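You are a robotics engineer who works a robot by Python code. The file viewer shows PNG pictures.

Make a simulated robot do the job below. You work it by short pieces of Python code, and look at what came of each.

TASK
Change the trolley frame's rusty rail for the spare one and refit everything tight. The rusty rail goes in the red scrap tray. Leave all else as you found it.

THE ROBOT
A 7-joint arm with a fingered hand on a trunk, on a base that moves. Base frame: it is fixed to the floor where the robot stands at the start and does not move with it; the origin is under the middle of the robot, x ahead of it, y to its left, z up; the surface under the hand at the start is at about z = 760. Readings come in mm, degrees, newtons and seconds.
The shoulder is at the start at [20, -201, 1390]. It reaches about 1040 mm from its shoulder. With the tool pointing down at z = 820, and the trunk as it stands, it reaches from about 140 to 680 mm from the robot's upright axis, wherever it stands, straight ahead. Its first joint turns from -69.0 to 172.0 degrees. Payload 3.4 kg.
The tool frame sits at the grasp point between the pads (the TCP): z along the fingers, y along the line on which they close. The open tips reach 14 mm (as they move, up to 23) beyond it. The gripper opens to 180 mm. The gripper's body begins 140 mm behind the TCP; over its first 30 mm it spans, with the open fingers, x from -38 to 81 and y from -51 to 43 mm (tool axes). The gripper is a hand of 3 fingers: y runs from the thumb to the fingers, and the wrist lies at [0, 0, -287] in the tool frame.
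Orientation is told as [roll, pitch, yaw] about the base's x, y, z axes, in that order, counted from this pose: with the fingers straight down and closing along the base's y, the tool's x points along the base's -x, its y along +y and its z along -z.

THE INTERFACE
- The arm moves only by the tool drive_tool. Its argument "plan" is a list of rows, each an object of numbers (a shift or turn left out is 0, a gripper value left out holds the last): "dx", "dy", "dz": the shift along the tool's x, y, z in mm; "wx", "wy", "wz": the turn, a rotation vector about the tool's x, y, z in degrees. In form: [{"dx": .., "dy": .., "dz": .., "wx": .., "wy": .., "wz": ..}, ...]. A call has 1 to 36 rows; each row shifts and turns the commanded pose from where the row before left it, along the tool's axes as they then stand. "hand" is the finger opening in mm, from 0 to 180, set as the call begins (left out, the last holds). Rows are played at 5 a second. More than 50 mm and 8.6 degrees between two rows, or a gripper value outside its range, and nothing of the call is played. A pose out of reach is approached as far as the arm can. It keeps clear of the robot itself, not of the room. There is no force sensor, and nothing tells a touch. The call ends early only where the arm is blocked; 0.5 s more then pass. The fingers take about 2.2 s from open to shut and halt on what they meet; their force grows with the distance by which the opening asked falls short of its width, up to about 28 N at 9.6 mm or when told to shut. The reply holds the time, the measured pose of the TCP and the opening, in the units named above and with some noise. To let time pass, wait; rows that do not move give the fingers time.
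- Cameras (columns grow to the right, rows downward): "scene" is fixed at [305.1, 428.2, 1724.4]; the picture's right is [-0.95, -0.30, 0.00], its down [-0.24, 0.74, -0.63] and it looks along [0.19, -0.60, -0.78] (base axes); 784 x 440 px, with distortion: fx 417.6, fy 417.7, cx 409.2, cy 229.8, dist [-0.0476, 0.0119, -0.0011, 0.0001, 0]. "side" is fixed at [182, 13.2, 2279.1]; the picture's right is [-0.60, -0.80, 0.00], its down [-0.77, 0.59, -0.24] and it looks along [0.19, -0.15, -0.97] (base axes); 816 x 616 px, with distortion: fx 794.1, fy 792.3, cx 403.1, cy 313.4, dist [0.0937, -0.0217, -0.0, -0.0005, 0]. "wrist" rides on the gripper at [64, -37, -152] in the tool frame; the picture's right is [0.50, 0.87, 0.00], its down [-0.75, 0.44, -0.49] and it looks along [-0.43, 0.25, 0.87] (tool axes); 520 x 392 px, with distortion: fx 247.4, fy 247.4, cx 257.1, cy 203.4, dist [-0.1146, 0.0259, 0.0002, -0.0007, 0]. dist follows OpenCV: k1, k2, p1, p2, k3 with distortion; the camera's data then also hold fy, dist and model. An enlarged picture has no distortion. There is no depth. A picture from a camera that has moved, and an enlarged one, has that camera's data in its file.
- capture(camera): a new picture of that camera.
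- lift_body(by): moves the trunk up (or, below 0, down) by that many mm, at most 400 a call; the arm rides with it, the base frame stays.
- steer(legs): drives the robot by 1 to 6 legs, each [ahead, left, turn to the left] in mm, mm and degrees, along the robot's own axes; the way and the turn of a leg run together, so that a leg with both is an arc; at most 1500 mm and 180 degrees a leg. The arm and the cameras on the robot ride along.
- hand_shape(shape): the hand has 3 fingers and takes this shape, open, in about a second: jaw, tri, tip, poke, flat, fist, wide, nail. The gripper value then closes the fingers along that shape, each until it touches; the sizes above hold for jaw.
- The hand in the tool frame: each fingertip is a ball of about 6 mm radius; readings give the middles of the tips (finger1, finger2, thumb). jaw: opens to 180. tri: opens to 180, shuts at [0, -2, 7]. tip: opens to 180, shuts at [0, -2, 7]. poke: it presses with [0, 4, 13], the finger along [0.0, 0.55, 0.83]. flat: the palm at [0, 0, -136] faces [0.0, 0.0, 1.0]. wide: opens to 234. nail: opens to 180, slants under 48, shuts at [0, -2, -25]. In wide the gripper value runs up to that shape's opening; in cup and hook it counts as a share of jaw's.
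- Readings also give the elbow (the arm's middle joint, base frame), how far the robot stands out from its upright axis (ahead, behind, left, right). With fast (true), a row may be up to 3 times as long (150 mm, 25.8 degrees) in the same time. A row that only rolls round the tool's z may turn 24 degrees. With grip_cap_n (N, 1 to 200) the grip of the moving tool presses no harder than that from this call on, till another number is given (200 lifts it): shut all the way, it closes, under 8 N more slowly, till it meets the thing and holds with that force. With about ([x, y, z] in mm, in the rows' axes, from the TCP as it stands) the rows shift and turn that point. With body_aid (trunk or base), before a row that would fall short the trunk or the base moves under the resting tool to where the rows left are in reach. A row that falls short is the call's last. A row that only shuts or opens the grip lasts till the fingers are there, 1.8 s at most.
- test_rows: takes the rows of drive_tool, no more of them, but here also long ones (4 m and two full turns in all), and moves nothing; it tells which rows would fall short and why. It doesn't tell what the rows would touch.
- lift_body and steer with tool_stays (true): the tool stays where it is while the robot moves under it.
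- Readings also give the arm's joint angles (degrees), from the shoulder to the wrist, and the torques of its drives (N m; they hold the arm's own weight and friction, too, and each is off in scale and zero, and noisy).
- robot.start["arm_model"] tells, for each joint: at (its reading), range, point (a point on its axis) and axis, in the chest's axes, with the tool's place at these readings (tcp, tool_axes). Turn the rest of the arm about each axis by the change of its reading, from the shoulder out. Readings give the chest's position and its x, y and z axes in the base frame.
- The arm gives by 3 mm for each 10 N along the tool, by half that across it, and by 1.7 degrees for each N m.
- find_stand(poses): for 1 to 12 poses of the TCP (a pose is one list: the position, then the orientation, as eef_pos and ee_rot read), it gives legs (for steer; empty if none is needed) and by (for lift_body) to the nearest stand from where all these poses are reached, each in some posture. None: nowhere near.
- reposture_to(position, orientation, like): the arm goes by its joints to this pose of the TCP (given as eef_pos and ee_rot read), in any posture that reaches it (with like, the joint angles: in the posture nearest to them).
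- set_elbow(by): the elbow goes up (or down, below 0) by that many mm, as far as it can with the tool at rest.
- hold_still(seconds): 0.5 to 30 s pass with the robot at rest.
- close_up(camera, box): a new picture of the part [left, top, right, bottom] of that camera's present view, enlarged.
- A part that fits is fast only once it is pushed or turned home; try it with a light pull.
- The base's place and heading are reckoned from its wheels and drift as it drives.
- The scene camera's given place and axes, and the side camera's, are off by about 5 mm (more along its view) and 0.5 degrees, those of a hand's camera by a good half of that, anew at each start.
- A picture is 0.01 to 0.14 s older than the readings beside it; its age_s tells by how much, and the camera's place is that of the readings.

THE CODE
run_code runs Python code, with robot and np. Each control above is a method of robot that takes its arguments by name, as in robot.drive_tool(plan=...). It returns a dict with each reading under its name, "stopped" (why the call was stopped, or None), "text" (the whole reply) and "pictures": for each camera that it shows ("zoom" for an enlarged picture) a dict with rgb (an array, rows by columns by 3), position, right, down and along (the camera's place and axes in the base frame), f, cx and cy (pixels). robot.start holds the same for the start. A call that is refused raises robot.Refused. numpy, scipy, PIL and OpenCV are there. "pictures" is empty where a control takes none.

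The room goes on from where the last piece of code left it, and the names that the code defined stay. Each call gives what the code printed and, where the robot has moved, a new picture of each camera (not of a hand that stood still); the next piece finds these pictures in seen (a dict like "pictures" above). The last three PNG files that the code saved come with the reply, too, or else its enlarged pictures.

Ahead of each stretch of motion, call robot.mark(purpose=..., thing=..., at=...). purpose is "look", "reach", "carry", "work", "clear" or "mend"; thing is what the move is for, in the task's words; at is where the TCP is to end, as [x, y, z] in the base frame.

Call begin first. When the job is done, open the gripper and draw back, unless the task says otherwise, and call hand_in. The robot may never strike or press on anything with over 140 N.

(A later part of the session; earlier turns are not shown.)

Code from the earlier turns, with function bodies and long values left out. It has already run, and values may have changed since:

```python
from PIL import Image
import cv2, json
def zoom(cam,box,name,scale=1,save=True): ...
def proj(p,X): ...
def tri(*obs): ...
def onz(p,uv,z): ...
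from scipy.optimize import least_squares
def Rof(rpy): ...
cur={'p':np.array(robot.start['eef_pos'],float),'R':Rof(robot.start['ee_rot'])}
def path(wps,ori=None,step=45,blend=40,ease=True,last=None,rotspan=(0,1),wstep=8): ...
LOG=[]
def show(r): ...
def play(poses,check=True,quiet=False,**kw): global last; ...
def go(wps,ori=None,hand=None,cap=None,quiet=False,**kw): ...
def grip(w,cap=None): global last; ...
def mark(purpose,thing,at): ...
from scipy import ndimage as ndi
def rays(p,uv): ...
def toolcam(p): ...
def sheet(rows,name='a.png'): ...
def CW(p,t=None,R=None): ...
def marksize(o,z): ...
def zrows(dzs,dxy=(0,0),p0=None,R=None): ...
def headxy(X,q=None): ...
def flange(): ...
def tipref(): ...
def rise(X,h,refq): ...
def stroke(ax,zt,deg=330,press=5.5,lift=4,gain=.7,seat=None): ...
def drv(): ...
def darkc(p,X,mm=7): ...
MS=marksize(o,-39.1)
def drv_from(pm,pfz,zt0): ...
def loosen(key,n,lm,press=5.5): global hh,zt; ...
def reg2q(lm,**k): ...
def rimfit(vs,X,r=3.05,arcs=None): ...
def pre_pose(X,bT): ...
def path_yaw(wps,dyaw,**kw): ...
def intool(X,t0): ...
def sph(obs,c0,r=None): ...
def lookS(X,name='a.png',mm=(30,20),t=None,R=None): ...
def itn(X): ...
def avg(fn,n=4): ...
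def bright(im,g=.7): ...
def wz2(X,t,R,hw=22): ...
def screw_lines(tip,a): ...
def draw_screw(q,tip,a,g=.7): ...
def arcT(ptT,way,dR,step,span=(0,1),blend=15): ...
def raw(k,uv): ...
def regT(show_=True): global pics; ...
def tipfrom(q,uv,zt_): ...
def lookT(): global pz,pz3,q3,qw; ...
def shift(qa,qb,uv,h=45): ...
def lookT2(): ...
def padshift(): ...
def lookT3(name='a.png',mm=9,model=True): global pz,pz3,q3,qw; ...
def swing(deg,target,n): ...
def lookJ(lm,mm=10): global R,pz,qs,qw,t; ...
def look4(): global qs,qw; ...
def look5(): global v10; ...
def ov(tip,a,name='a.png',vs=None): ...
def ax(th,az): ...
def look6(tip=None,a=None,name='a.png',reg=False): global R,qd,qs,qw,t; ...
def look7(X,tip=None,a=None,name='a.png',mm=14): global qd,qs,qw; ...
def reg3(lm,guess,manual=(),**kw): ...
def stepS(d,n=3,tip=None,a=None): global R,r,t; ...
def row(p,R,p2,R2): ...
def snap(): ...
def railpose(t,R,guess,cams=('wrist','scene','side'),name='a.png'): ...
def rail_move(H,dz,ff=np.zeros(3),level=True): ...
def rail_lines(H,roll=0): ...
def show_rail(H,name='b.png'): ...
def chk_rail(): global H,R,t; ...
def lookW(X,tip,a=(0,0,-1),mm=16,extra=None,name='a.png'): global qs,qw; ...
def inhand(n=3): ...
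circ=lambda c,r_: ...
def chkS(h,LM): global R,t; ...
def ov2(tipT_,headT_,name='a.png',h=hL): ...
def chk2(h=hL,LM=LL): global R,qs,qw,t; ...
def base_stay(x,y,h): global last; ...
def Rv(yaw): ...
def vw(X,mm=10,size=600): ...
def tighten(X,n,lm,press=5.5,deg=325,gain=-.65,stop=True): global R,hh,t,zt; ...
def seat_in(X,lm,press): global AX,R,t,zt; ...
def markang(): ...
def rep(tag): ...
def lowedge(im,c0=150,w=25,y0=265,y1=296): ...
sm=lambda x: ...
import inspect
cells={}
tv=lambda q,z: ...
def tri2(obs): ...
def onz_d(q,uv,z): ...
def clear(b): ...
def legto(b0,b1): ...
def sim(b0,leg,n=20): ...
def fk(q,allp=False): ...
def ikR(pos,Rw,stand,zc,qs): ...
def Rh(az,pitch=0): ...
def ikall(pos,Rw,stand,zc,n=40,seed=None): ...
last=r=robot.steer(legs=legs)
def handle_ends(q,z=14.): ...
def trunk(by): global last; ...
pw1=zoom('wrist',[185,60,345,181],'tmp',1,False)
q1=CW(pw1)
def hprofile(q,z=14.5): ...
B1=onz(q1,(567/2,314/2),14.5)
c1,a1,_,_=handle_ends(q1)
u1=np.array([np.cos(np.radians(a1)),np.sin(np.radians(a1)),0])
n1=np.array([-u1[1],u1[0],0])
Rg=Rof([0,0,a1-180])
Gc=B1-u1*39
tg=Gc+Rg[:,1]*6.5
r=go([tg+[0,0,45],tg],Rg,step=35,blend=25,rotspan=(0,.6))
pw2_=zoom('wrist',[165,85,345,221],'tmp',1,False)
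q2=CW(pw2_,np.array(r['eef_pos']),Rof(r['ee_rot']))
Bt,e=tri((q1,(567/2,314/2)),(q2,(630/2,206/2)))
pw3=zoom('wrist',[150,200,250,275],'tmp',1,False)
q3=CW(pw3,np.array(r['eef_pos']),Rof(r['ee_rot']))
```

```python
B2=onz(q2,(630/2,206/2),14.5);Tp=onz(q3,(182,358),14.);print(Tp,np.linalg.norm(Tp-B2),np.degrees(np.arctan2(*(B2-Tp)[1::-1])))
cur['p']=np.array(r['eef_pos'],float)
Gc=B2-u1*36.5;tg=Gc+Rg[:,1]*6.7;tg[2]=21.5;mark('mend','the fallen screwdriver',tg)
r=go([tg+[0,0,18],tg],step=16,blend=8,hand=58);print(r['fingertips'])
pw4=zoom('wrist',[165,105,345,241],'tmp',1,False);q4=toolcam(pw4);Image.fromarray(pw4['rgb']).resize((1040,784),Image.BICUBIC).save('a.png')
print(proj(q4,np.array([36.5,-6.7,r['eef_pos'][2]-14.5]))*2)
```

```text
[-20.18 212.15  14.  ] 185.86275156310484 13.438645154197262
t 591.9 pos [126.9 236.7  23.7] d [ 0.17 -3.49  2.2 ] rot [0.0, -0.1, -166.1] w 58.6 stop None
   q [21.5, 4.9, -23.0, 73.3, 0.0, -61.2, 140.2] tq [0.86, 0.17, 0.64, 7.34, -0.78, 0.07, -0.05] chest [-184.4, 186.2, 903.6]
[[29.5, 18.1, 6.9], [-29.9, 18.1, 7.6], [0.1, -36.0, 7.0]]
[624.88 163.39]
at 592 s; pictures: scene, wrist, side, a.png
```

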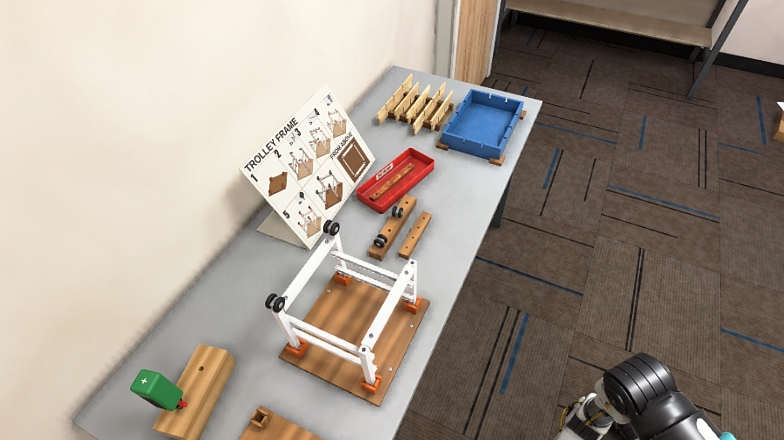

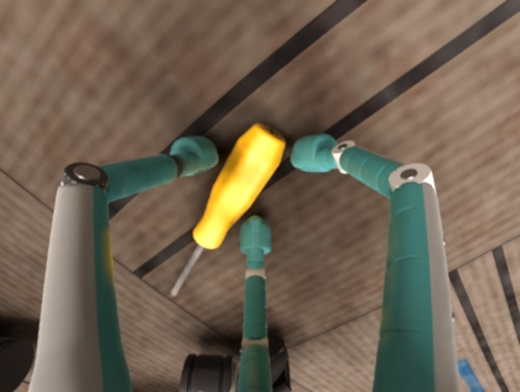

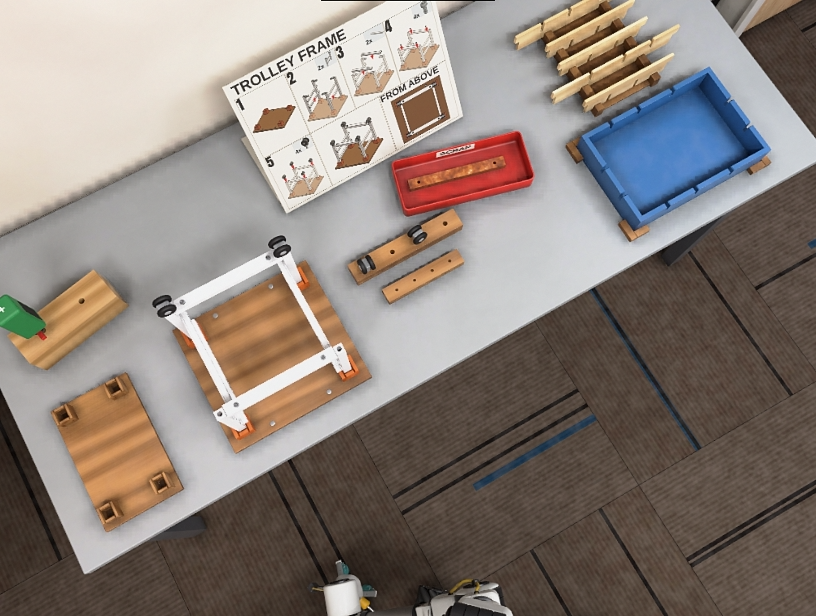

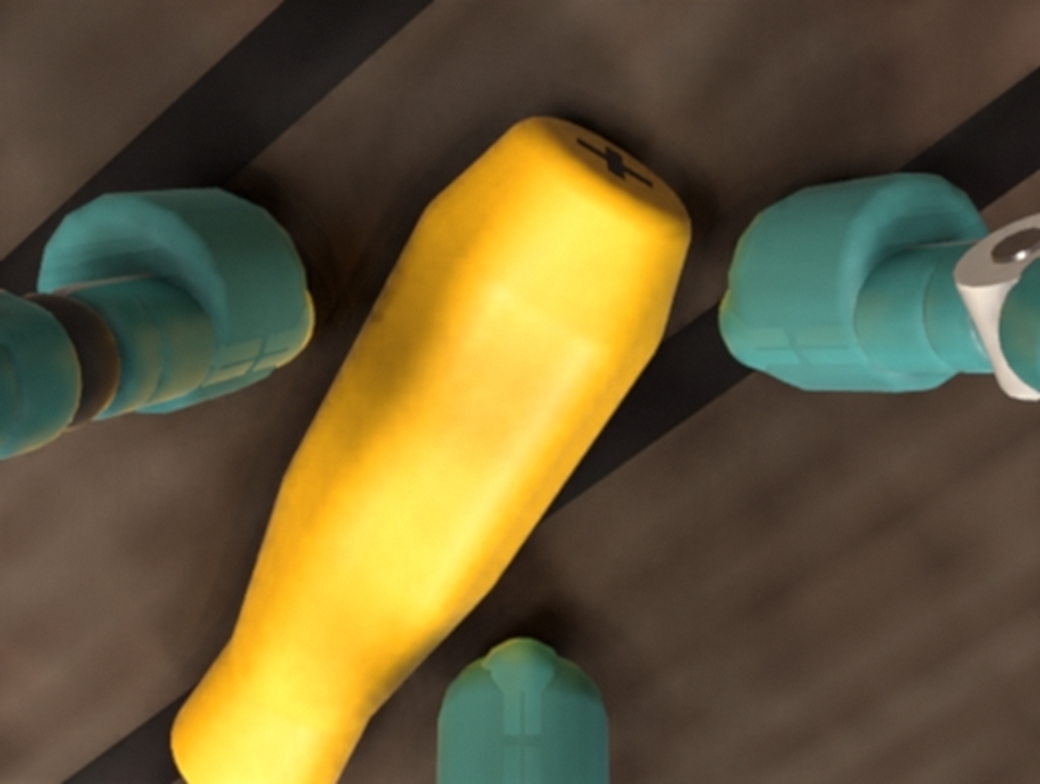

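```python
p0=cur['p'].copy();R_=cur['R'];tg=p0+[0,0,-3.5]-R_[:,1]*1.0
r=play([(tg,R_)]);r=grip(36)
pw4=zoom('wrist',[165,105,345,241],'tmp',1,False);q4=toolcam(pw4);Image.fromarray(pw4['rgb']).resize((1040,784),Image.BICUBIC).save('a.png')
```

```text
t 592.6 pos [126.2 237.9  18.6] d [-0.29 -3.26  0.6 ] rot [0.0, -0.1, -166.1] w 58.6 stop None
   q [21.9, 4.8, -23.1, 72.2, 0.0, -60.5, 140.2] tq [1.81, -1.4, 0.15, 6.75, -0.97, 0.08, 0.01] chest [-184.4, 186.2, 903.6]
t 594.1 pos [126.2 238.   18.3] d [-0.29 -3.16  0.3 ] rot [0.0, -0.1, -166.1] w 31.8 stop None
   q [21.9, 4.8, -23.1, 72.1, 0.0, -60.5, 140.2] tq [1.59, -0.71, 0.22, 7.3, -0.89, -0.07, -0.02] chest [-184.3, 186.3, 903.6]
   tips [[6.6, 9.2, 4.4], [-6.3, 8.9, 3.9], [0.1, -24.2, 5.6]]
at 594 s; pictures: scene, wrist, side, a.png
```

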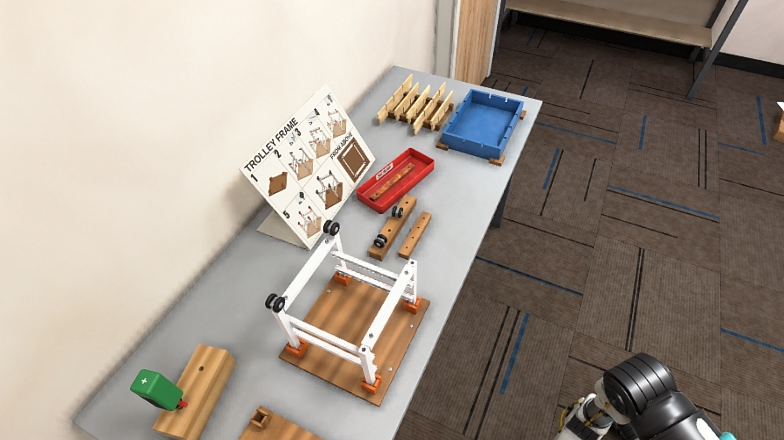

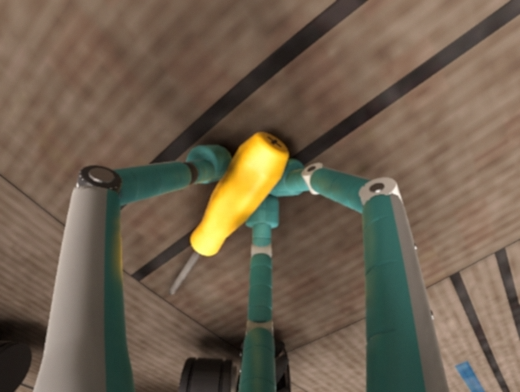

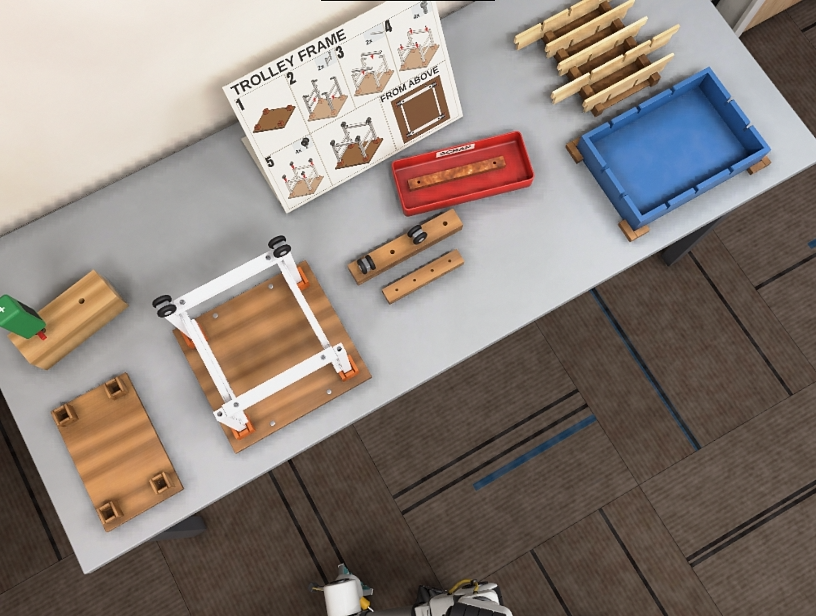

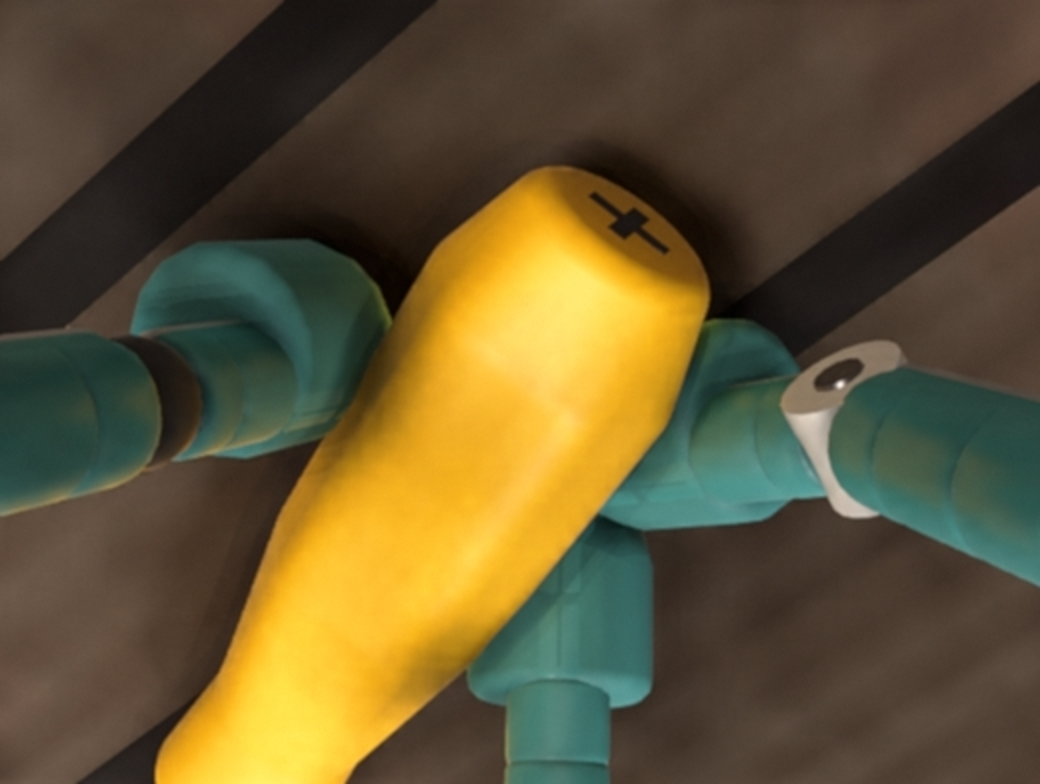

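```python
mark('mend','the fallen screwdriver',cur['p'])
r=grip(70)
r=robot.capture(camera='wrist');last=r if 'eef_pos' in r else last
tq_,Rq_=np.array(last['eef_pos'],float),Rof(last['ee_rot'])
pw4=zoom('wrist',[155,105,345,248],'tmp',1,False);q4=CW(pw4,tq_,Rq_);Image.fromarray(pw4['rgb']).resize((1040,784),Image.BICUBIC).save('a.png');print(handle_ends(q4),tq_)
pw3=zoom('wrist',[130,230,230,305],'tmp',1,False);q3=CW(pw3,tq_,Rq_);Image.fromarray(pw3['rgb']).save('b.png')
```

```text
t 595.0 pos [125.7 237.8  18.3] d [-0.79 -3.36  0.3 ] rot [0.0, -0.1, -166.1] w 70.2 stop None
   q [21.8, 4.7, -23.1, 72.2, 0.0, -60.4, 140.2] tq [1.13, -1.42, -0.14, 7.01, -1.03, 0.05, 0.02] chest [-184.4, 186.2, 903.6]
   tips [[35.0, 19.9, 6.7], [-35.5, 20.9, 6.1], [0.2, -41.9, 7.3]]
(array([115.65, 242.2 ]), np.float64(13.575941652348508), np.float64(-64.54737693388374), np.float64(45.295705978094134)) [125.7 237.8  18.3]
at 595 s; pictures: scene, wrist, side, a.png, b.png
```

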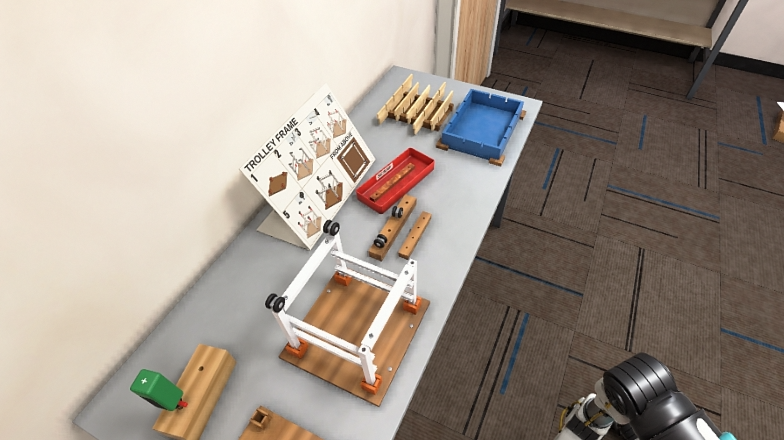

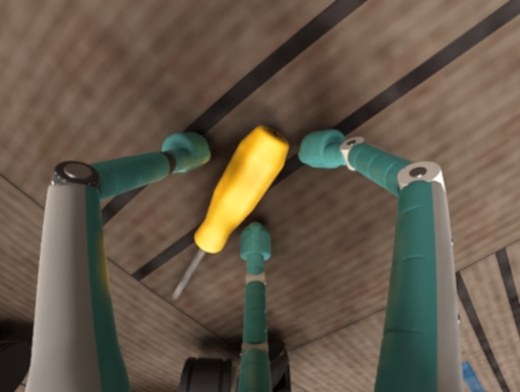

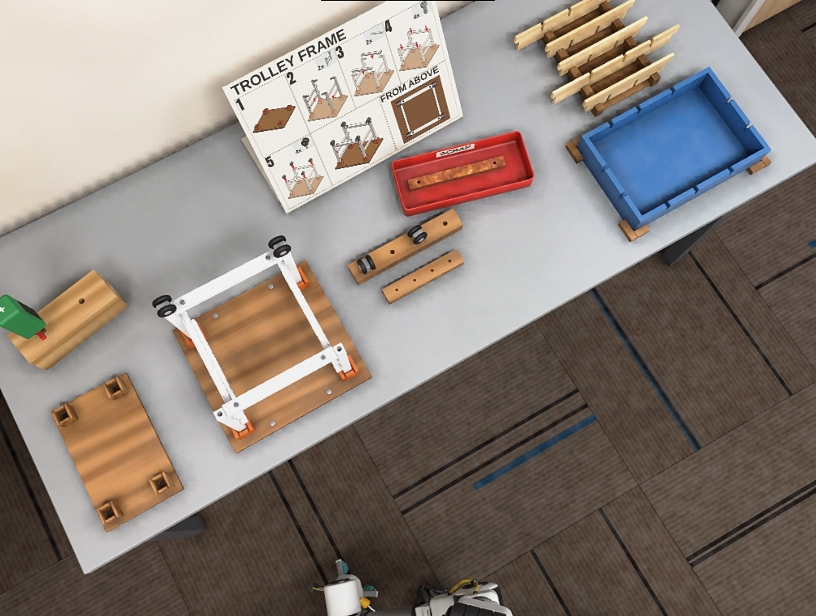

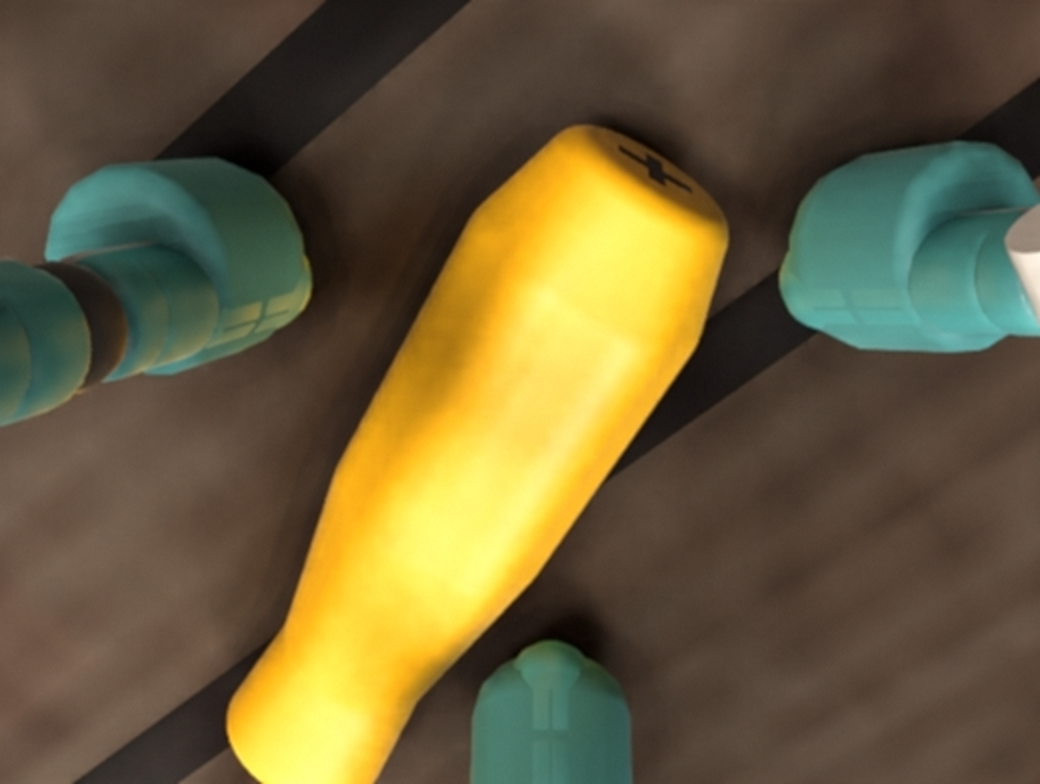

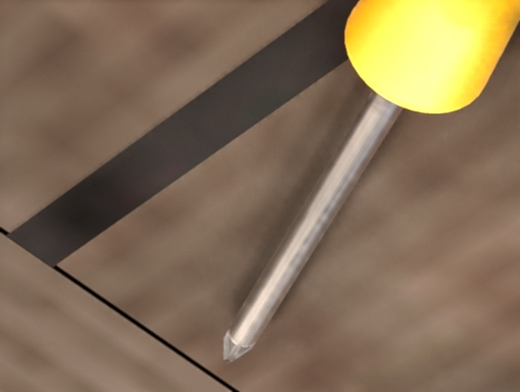

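```python
def sil(q):
    im=q['rgb'].astype(np.float32);y=im[...,0]-im[...,2]+.5*(im[...,1]-im[...,2]);m=y>130;l,n=ndi.label(ndi.binary_opening(m,iterations=2));m=ndi.binary_fill_holes(l==np.argmax(np.bincount(l.ravel())[1:])+1);return m
for z in(8,11,14,17):
    o=[]
    for q,pts in((q1,[(567,314),(448,350),(598,437),(272,720),(355,530)]),(q2,[(630,206),(474,243),(668,360),(249,705),(355,467)]),(q4,[(655,167),(474,212),(698,345),(227,720),(337,465)])):
        X=[onz(q,np.array(p_)/2,z) for p_ in pts];o.append([np.linalg.norm(X[1]-X[2]),np.linalg.norm(X[0]-X[3]),np.linalg.norm(X[0]-X[4])])
    print(z,np.round(o,1).tolist(),'len',round(np.linalg.norm(onz(q4,(655/2,167/2),z)-onz(q3,(231,361),z)),1), 'mark arm',np.linalg.norm(onz(q4,(619/2,147/2),z)-onz(q4,(691/2,188/2),z)).round(2))
for i in cells:
    if '190.27' in cells[i] or 'DT=' in cells[i]: print('#####',i);print(cells[i][:900])
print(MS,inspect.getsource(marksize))
```

```text
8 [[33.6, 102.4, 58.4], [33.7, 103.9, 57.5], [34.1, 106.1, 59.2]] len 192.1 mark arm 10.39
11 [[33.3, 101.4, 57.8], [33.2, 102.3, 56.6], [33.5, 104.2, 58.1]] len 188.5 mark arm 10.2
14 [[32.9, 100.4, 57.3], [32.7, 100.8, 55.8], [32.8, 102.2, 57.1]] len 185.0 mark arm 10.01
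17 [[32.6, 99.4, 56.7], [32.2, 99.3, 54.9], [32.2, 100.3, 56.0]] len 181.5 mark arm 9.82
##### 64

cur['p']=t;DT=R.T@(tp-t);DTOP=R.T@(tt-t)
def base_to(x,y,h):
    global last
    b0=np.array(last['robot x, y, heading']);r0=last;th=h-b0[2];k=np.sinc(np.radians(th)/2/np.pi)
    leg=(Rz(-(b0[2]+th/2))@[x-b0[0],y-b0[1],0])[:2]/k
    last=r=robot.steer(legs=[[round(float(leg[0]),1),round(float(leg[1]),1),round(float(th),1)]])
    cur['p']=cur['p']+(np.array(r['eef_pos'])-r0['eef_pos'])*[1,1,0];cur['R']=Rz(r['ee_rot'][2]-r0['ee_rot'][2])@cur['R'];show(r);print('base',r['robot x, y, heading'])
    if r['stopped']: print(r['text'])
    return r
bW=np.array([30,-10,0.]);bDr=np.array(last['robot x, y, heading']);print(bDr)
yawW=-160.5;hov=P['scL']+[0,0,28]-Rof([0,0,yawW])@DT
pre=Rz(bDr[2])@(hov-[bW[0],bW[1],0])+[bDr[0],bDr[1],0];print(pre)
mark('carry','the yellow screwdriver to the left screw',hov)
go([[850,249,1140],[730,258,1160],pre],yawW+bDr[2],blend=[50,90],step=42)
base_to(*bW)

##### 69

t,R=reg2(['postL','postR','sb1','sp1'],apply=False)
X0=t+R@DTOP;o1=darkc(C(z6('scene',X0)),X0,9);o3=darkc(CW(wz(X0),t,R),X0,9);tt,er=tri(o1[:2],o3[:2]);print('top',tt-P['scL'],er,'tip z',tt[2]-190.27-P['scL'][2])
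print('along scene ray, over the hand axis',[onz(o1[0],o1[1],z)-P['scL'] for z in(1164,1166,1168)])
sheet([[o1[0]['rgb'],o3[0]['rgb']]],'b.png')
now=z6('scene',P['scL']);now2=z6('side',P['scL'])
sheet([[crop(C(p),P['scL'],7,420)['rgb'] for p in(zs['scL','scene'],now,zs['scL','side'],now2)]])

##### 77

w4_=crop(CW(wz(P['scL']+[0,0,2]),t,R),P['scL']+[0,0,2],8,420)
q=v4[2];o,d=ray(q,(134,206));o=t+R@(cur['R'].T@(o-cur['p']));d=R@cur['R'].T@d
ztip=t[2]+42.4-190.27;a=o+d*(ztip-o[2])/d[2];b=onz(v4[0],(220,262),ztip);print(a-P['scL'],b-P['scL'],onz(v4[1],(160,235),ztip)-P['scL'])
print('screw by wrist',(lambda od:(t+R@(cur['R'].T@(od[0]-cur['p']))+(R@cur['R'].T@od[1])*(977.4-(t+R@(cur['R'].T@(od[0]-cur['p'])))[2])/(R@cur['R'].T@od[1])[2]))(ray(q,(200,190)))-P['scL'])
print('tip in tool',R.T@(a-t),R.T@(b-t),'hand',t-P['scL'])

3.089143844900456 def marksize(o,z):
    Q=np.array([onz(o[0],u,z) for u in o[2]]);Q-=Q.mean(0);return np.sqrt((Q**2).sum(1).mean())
at 595 s; pictures: none, as the robot has not moved
```

```python
B4=onz(q4,(655/2,167/2),16.8);T4=onz(q3,(231,361),9.3);u4=(B4-T4);print(B4,T4,np.linalg.norm(u4));u4[2]=0;u4/=np.linalg.norm(u4);a4=np.degrees(np.arctan2(u4[1],u4[0]));print(a4)
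cur['p']=tq_.copy();Rg=Rof([0,0,a4-150]);tg=B4-u4*19.2;tg[2]=23.;print(Rg@[.866,.5,0],u4)
mark('mend','the fallen screwdriver',tg)
ps=path([tg],Rg,step=8,wstep=7.5)
for p_,R_ in ps:
    F=[p_+R_@np.array([41*np.cos(a_),41*np.sin(a_),6.8]) for a_ in np.radians([30,150,270])];print([(round((f-B4)@u4),round(np.cross(u4,f-B4)[2])) for f in F])
r=play(ps)
tq_,Rq_=np.array(r['eef_pos'],float),Rof(r['ee_rot'])
pw5=zoom('wrist',[155,105,345,248],'tmp',1,False);q5=CW(pw5,tq_,Rq_);Image.fromarray(pw5['rgb']).resize((1040,784),Image.BICUBIC).save('a.png');print(proj(q5,B4)*2,proj(q5,tq_+u4*19.2+[0,0,16.8-tq_[2]])*2)
```

```text
[160.25 253.27  16.8 ] [-25.72 206.35   9.3 ] 191.9480410923478
14.161622508409808
[0.97 0.24 0.  ] [0.97 0.24 0.  ]
[(0, -25), (-71, -28), (-37, 35)]
[(5, -21), (-66, -30), (-38, 36)]
[(10, -15), (-59, -32), (-39, 36)]
[(15, -10), (-52, -33), (-39, 36)]
[(18, -5), (-46, -35), (-39, 36)]
[(21, -2), (-42, -35), (-40, 36)]
[(22, 0), (-40, -36), (-40, 36)]
t 597.2 pos [142.7 248.9  24.9] d [1.07 0.32 1.9 ] rot [0.1, -0.3, -135.8] w 70.2 stop None
   q [26.1, 11.1, -32.9, 72.5, 6.3, -61.4, 117.5] tq [2.64, 1.24, 1.25, 6.75, -0.8, 0.04, -0.05] chest [-184.0, 186.3, 903.3]
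[666.35 359.89] [673.68 355.59]
at 597 s; pictures: scene, wrist, side, a.png
```

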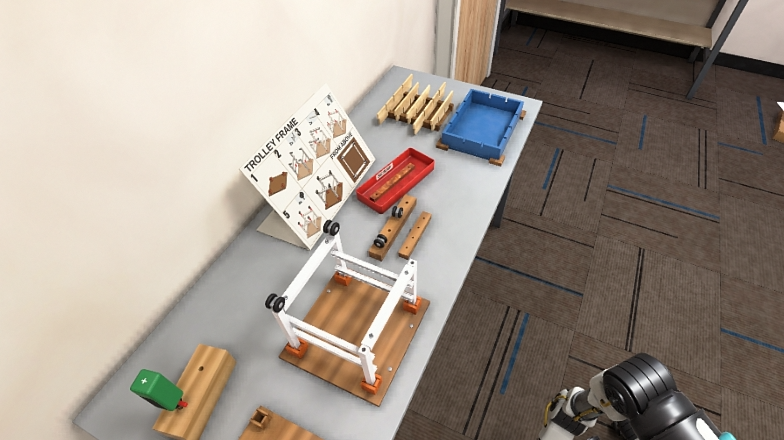

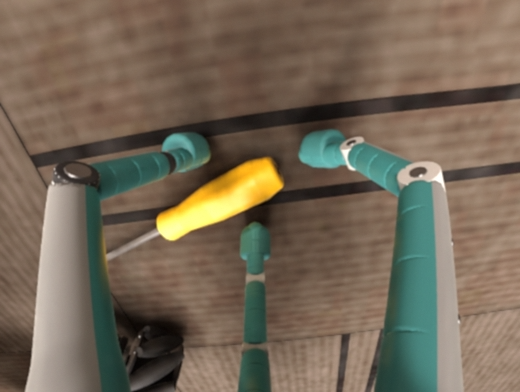

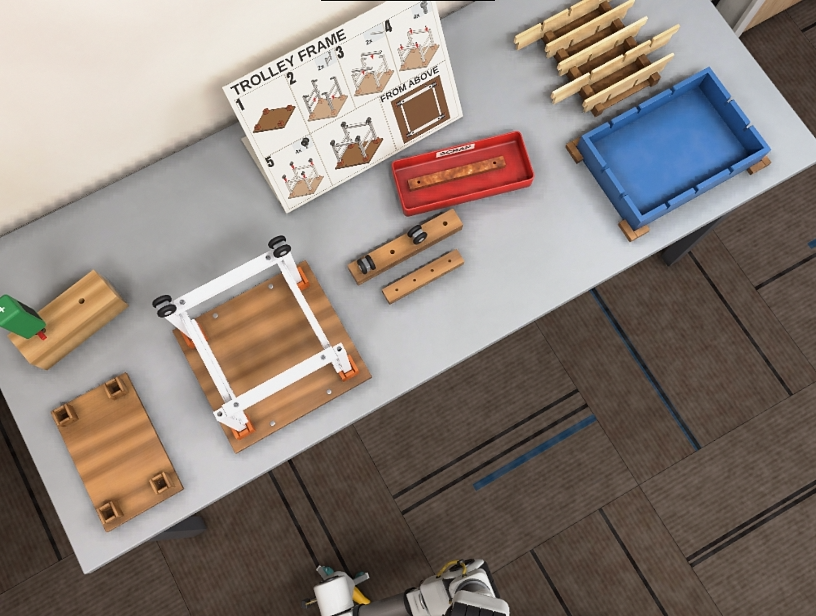

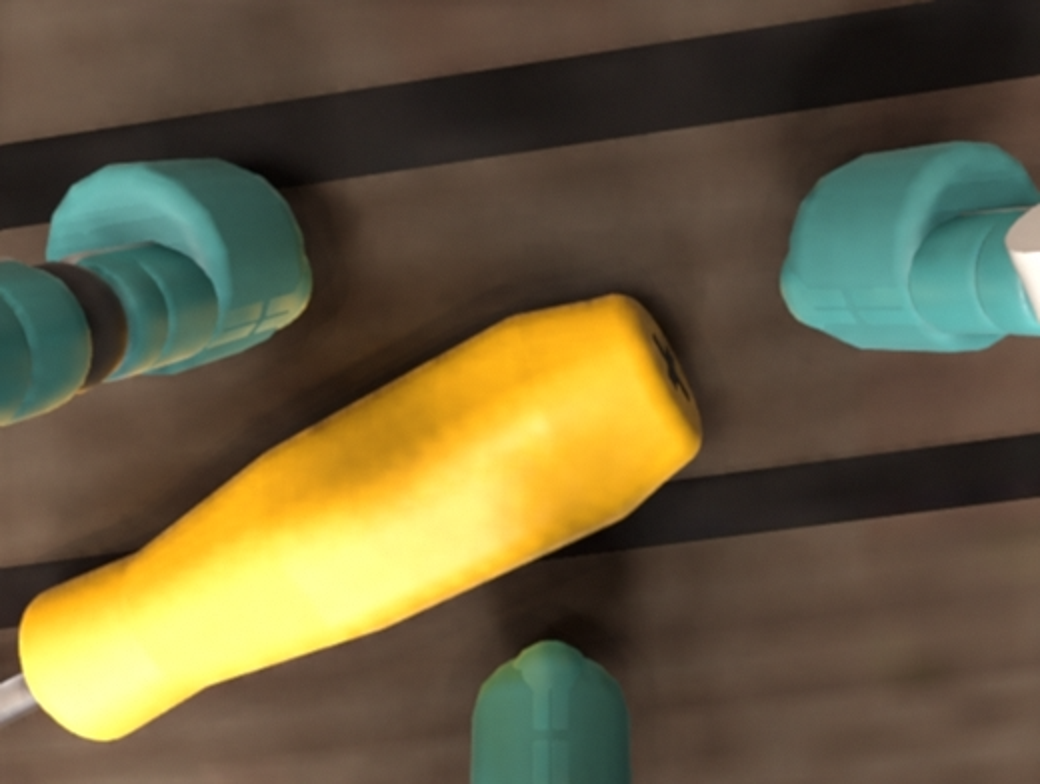

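```python
print(tri((q4,(655/2,167/2)),(q5,(671/2,368/2))),tri((q4,(474/2,212/2)),(q5,(513/2,316/2))),tri((q4,(698/2,345/2)),(q5,(622/2,520/2))))
B5=onz(q5,(671/2,368/2),16.8);want=B5-u4*19.2;want[2]=23.2;d=want-tq_;print(d)
r=play([(cur['p']+d*[1,1,.8],cur['R'])]);r=grip(29,12)
pw5=zoom('wrist',[155,105,345,248],'tmp',1,False);Image.fromarray(pw5['rgb']).resize((1040,784),Image.BICUBIC).save('a.png')
```

```text
(array([160.81, 254.46,  22.6 ]), [0.15, 0.15]) (array([142.84, 265.72,  20.8 ]), [0.3, 0.3]) (array([149.69, 235.81,  24.1 ]), [0.41, 0.41])
[-0.76 -1.61 -1.7 ]
t 597.8 pos [142.6 249.2  24.6] d [1.73 2.23 2.96] rot [0.1, -0.3, -135.8] w 70.2 stop None
   q [26.1, 11.1, -32.9, 72.3, 6.3, -61.2, 117.4] tq [1.9, 1.0, 1.46, 6.74, -0.8, 0.07, -0.06] chest [-184.0, 186.3, 903.3]
t 599.5 pos [142.8 249.   24.8] d [1.93 2.03 3.16] rot [0.0, -0.3, -135.8] w 35.6 stop None
   q [26.1, 11.1, -32.8, 72.4, 6.4, -61.3, 117.4] tq [1.74, 1.16, 0.87, 6.3, -0.58, -0.26, -0.03] chest [-184.1, 186.3, 903.3]
   tips [[18.5, 10.8, 6.0], [-18.7, 11.4, 6.0], [0.1, -21.1, 7.0]]
at 599 s; pictures: scene, wrist, side, a.png
```

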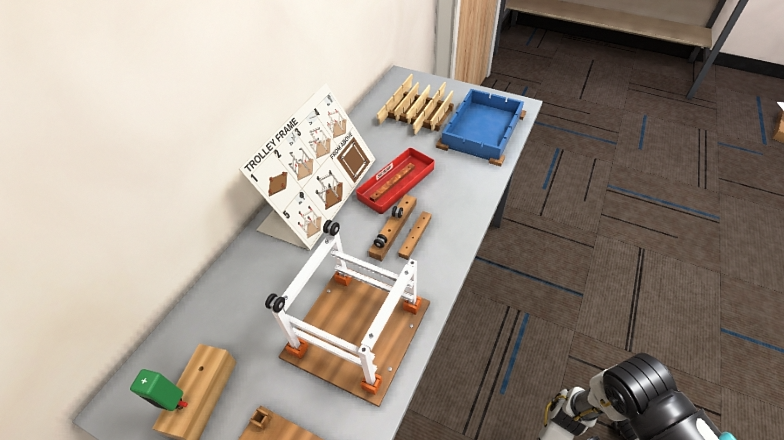

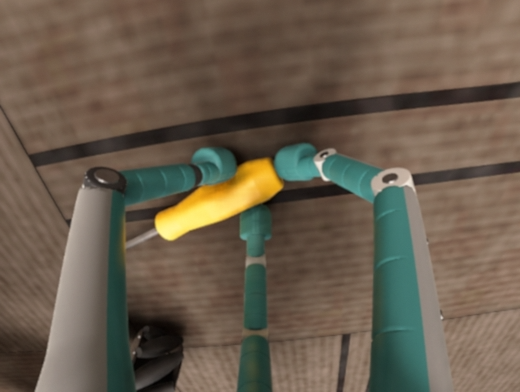

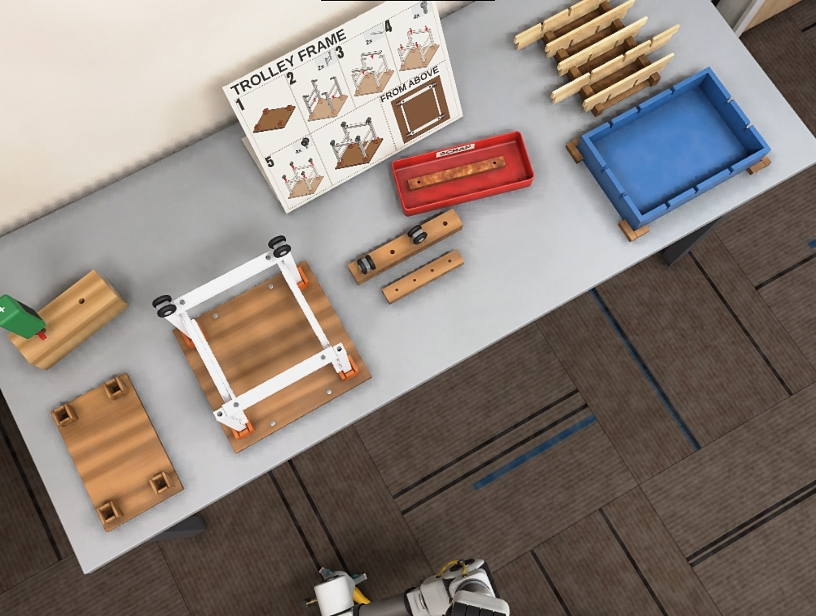

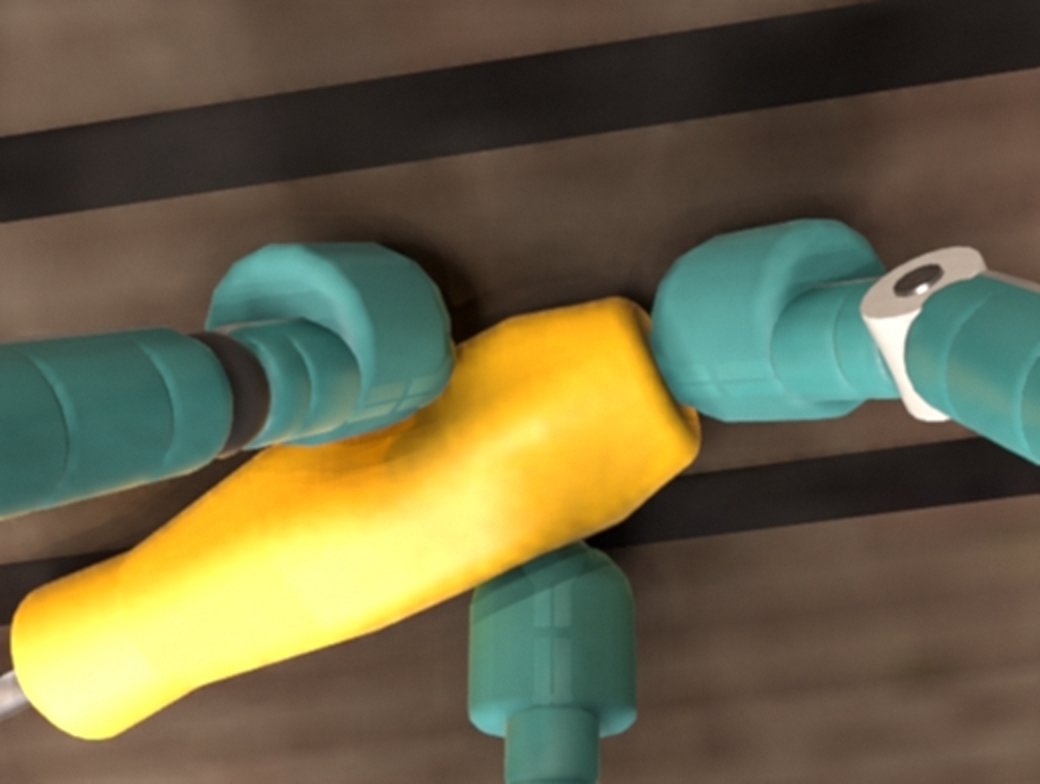

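```python
mark('mend','the fallen screwdriver',cur['p']+[0,0,45])
r=play(zrows([4,11,21,33,45]));print(r['fingertips'])
pw6=zoom('wrist',[115,125,305,268],'tmp',1,False);Image.fromarray(pw6['rgb']).resize((1040,784),Image.BICUBIC).save('a.png')
```

```text
t 601.1 pos [143.1 247.8  67.6] d [2.23 0.83 0.96] rot [0.1, -0.2, -135.8] w 34.2 stop None
   q [23.1, 13.5, -32.1, 83.6, 6.3, -68.6, 118.2] tq [1.61, 2.03, 1.54, 8.36, -0.99, -0.17, -0.01] chest [-184.4, 185.9, 904.0]
[[13.9, 7.8, 6.0], [-17.0, 10.1, 6.1], [-0.1, -18.6, 5.0]]
at 601 s; pictures: scene, wrist, side, a.png
```

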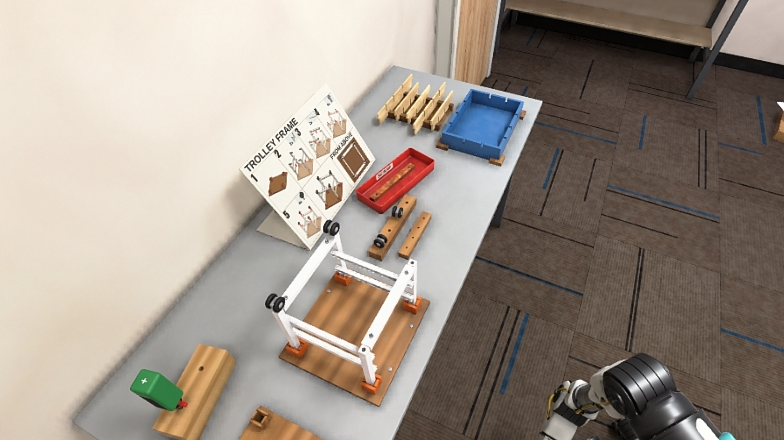

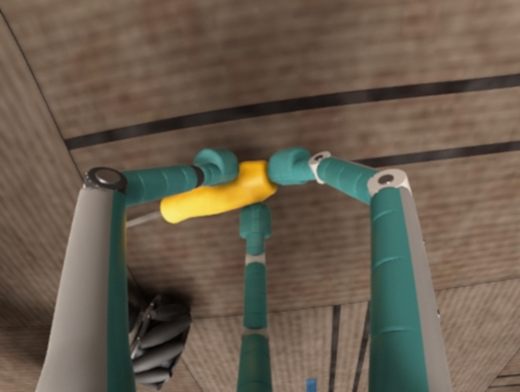

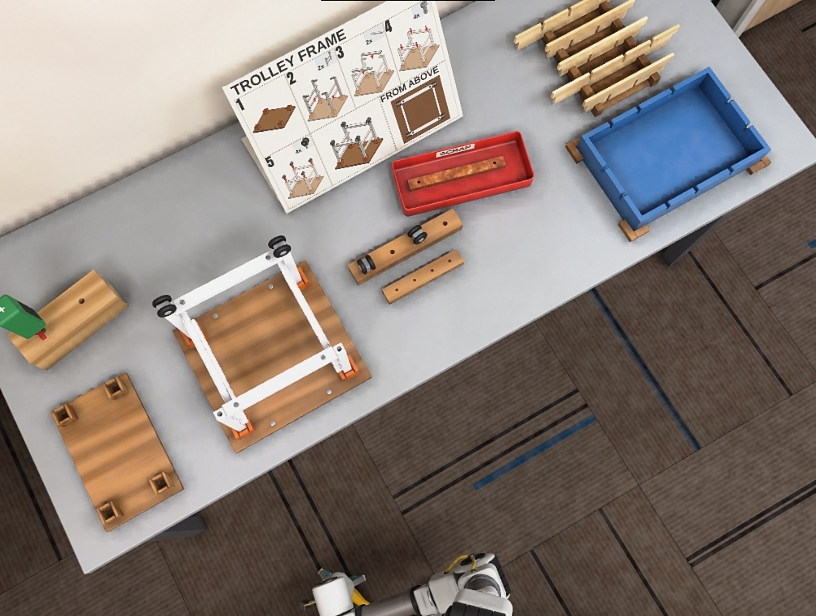

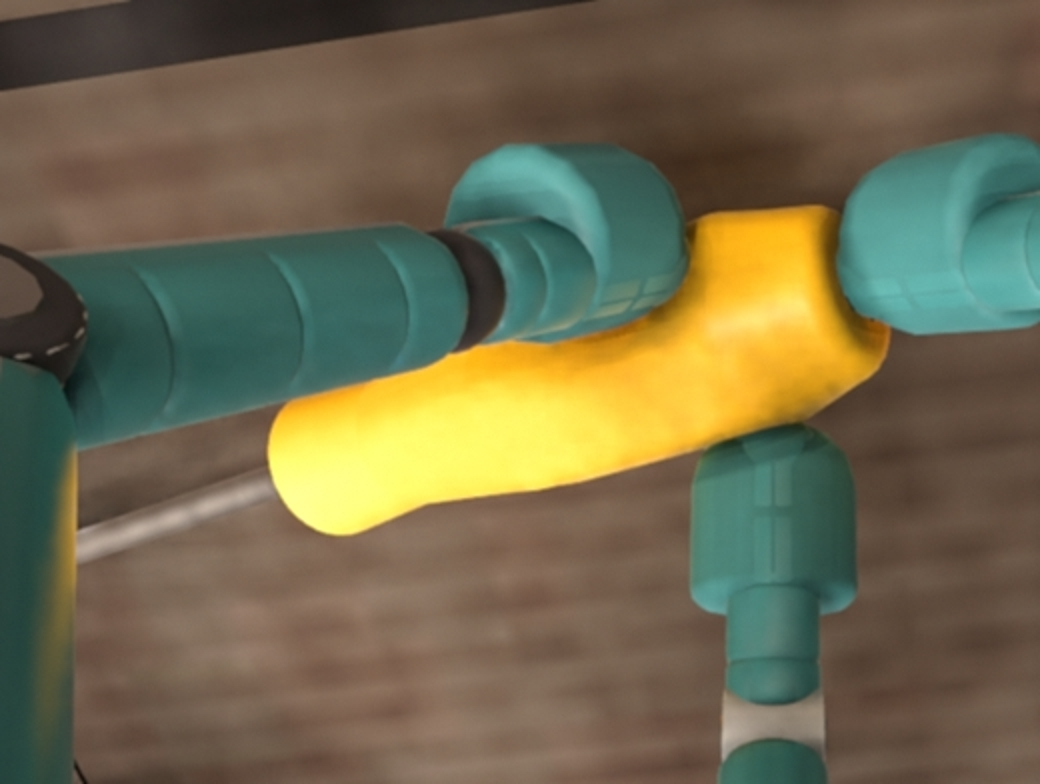

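```python
PROF=np.array([(0,9.),(.7,10.4),(2,11.2),(16,15),(36,15),(56,14.6),(82,10.8),(97,12),(99.3,11.3),(100,9.5)])
def dpts(B_,u_,n=24):
    a_=np.cross(u_,[.1,.2,1.]);a_/=np.linalg.norm(a_);b_=np.cross(u_,a_);th=np.linspace(0,2*np.pi,n,endpoint=False);D=np.outer(np.cos(th),a_)+np.outer(np.sin(th),b_)
    return [B_+u_*s+r_*D for s,r_ in PROF]
def ddraw(q,B_,u_,sc=2,col=(255,0,0)):
    im=cv2.resize(q['rgb'],None,fx=sc,fy=sc,interpolation=cv2.INTER_CUBIC);rings=dpts(B_,u_)
    for k in(1,3,5,6,8): cv2.polylines(im,[(proj(q,rings[k])*sc).round().astype(np.int32)],True,col,1)
    cv2.polylines(im,[(proj(q,np.array([B_,B_+u_*190]))*sc).round().astype(np.int32)],False,col,1);return im
def ddist(o,d,B_,u_):
    """signed distance of rays from the handle's surface (spheres along the axis approximate it)"""
    pr=np.c_[np.interp(np.linspace(0,100,101),PROF[:,0],PROF[:,1])];out=[]
    rings=np.concatenate(dpts(B_,u_,48));return rings
def dfit(q,sil_pts,shaft_pts,x0,prior=None):
    def un(x): u_=np.array([np.cos(x[3])*np.cos(x[4]),np.sin(x[3])*np.cos(x[4]),np.sin(x[4])]);return x[:3],u_
    def f(x):
        B_,u_=un(x);rings=[proj(q,g) for g in dpts(B_,u_,48)];hs=[cv2.convexHull(np.r_[rings[k],rings[k+1]].astype(np.float32)*20) for k in range(len(rings)-1)]
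        r_=[max(cv2.pointPolygonTest(h_,(float(p_[0]*20),float(p_[1]*20)),True) for h_ in hs)/20 for p_ in sil_pts]
        a_,b_=proj(q,np.array([B_+u_*100,B_+u_*190]));e_=(b_-a_)/np.linalg.norm(b_-a_);r_+=[2*(e_[0]*(p_[1]-a_[1])-e_[1]*(p_[0]-a_[0])) for p_ in shaft_pts]
        return np.r_[r_,prior(B_,u_) if prior else []]
    s=least_squares(f,x0,diff_step=None,x_scale=[1,1,1,.01,.01],jac=lambda x:np.array([(f(x+h_)-f(x-h_))/(2*h_.sum()) for h_ in np.diag([.15,.15,.15,.002,.002])]).T);return un(s.x)+(s.fun,)
q6=toolcam(pw6);q5t=toolcam(pw5)
s6=np.array([(700,217),(760,209),(820,207),(888,345),(878,372),(840,396),(690,455),(620,472),(540,489),(430,505),(380,524),(340,534),(300,519),(272,475),(270,440),(290,404),(330,391)])/2
Bt6,ut6,e=dfit(q6,s6,np.array([(90,543),(260,486)])/2,np.array([15,9,8,np.radians(210),.2]));print(Bt6,ut6,np.degrees(np.arcsin(ut6[2])),e.round(1),'tip tool',Bt6+ut6*190)
s5=np.array([(465,343),(510,319),(560,307),(615,297),(700,440),(690,460),(620,521),(460,597),(380,630),(290,657),(200,688),(130,728),(95,738),(50,720),(14,665),(15,620),(40,591),(130,553),(200,500),(255,455)])/2
Bt5,ut5,e=dfit(q5t,s5,np.array([(8,695)])/2,np.array([15,9,8,np.radians(210),.03]));print(Bt5,ut5,np.degrees(np.arcsin(ut5[2])),e.round(1))
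sheet([[ddraw(q6,Bt6,ut6)]],'a.png');sheet([[ddraw(q5t,Bt5,ut5)]],'b.png')
for B_,u_,F in((Bt6,ut6,r['fingertips']),(Bt5,ut5,[[18.5,10.8,6.0],[-18.7,11.4,6.0],[0.1,-21.1,7.0]])):
    sd=np.cross([0,0,1],u_);sd/=np.linalg.norm(sd);dn=np.cross(u_,sd);print([(np.array([u_,sd,dn])@(np.array(f)-B_)).round(1) for f in F])
```

```text
[12.29  6.26  0.01] [-0.81 -0.52  0.29] 16.78832337443077 [-1.3 -0.6  0.4  1.2 -1.6 -1.   0.1  1.   2.1 -0.5 -0.9 -0.7 -0.3  0.1  0.3  0.1  2.3  0.5  0.4] tip tool [-140.79  -92.     54.89]
[16.61  8.47  1.75] [-0.86 -0.51  0.05] 2.838078673113694 [ 0.4 -0.2 -0.9 -0.1  0.8 -0.4 -0.9 -0.3  0.6  2.  -0.8 -1.  -0.6  0.2 -0.6  0.1  0.8  1.   1.  -0.5  1.2]
[array([-0.4, -0.4,  6.4]), array([ 23.4, -19.1,  -0.7]), array([24.3, 14.2, -2.1])]
[array([-2.6, -1. ,  4.4]), array([ 29.1, -20.5,   2.8]), array([29.5, 17. ,  3.8])]
at 601 s; pictures: a.png, b.png
```

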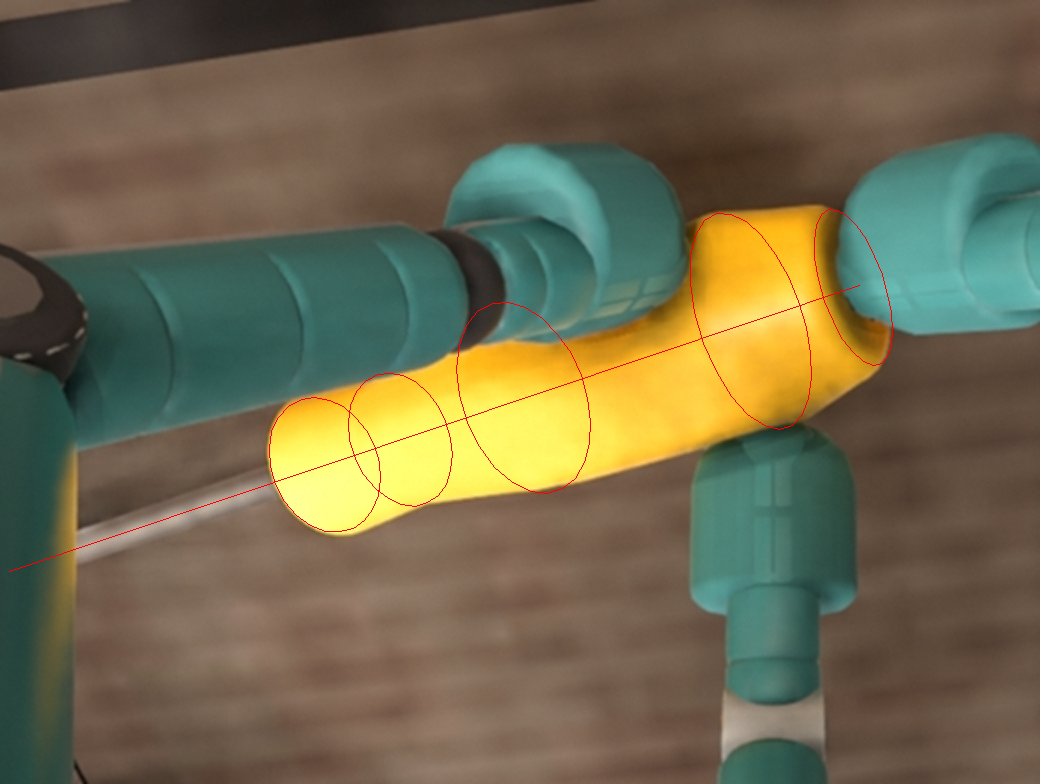

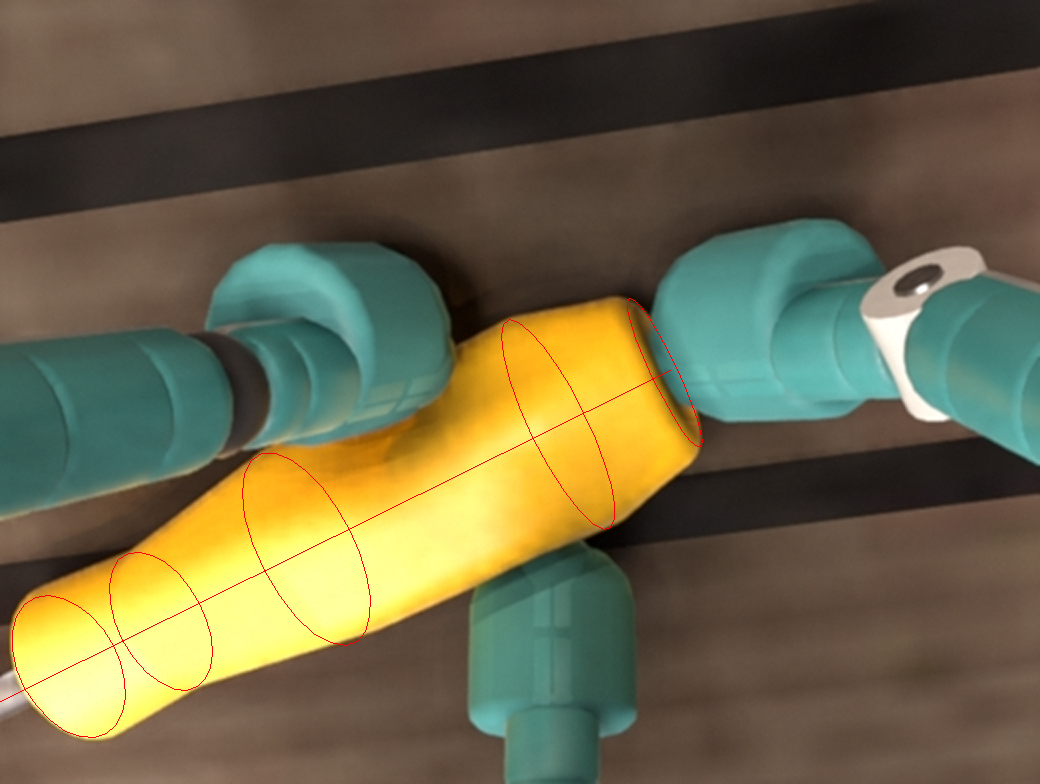

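```python
tg=cur['p']-u4*12+[0,0,35];mark('mend','the fallen screwdriver',tg)
r=go([tg],step=12);print(r['fingertips'])
pw6=zoom('wrist',[115,125,305,268],'tmp',1,False);q6=toolcam(pw6);sheet([[ddraw(q6,Bt6,ut6)]],'a.png')
```

```text
t 603.3 pos [130.7 245.8 102.2] d [1.46 1.77 0.56] rot [0.1, -0.2, -135.8] w 33.8 stop None
   q [19.8, 14.1, -31.3, 92.5, 5.0, -74.4, 118.8] tq [1.44, 1.02, 1.11, 8.75, -1.06, -0.18, 0.0] chest [-184.5, 185.8, 904.0]
[[14.2, 9.0, 5.2], [-18.0, 8.8, 6.4], [-0.1, -18.6, 5.0]]
at 603 s; pictures: scene, wrist, side, a.png
```

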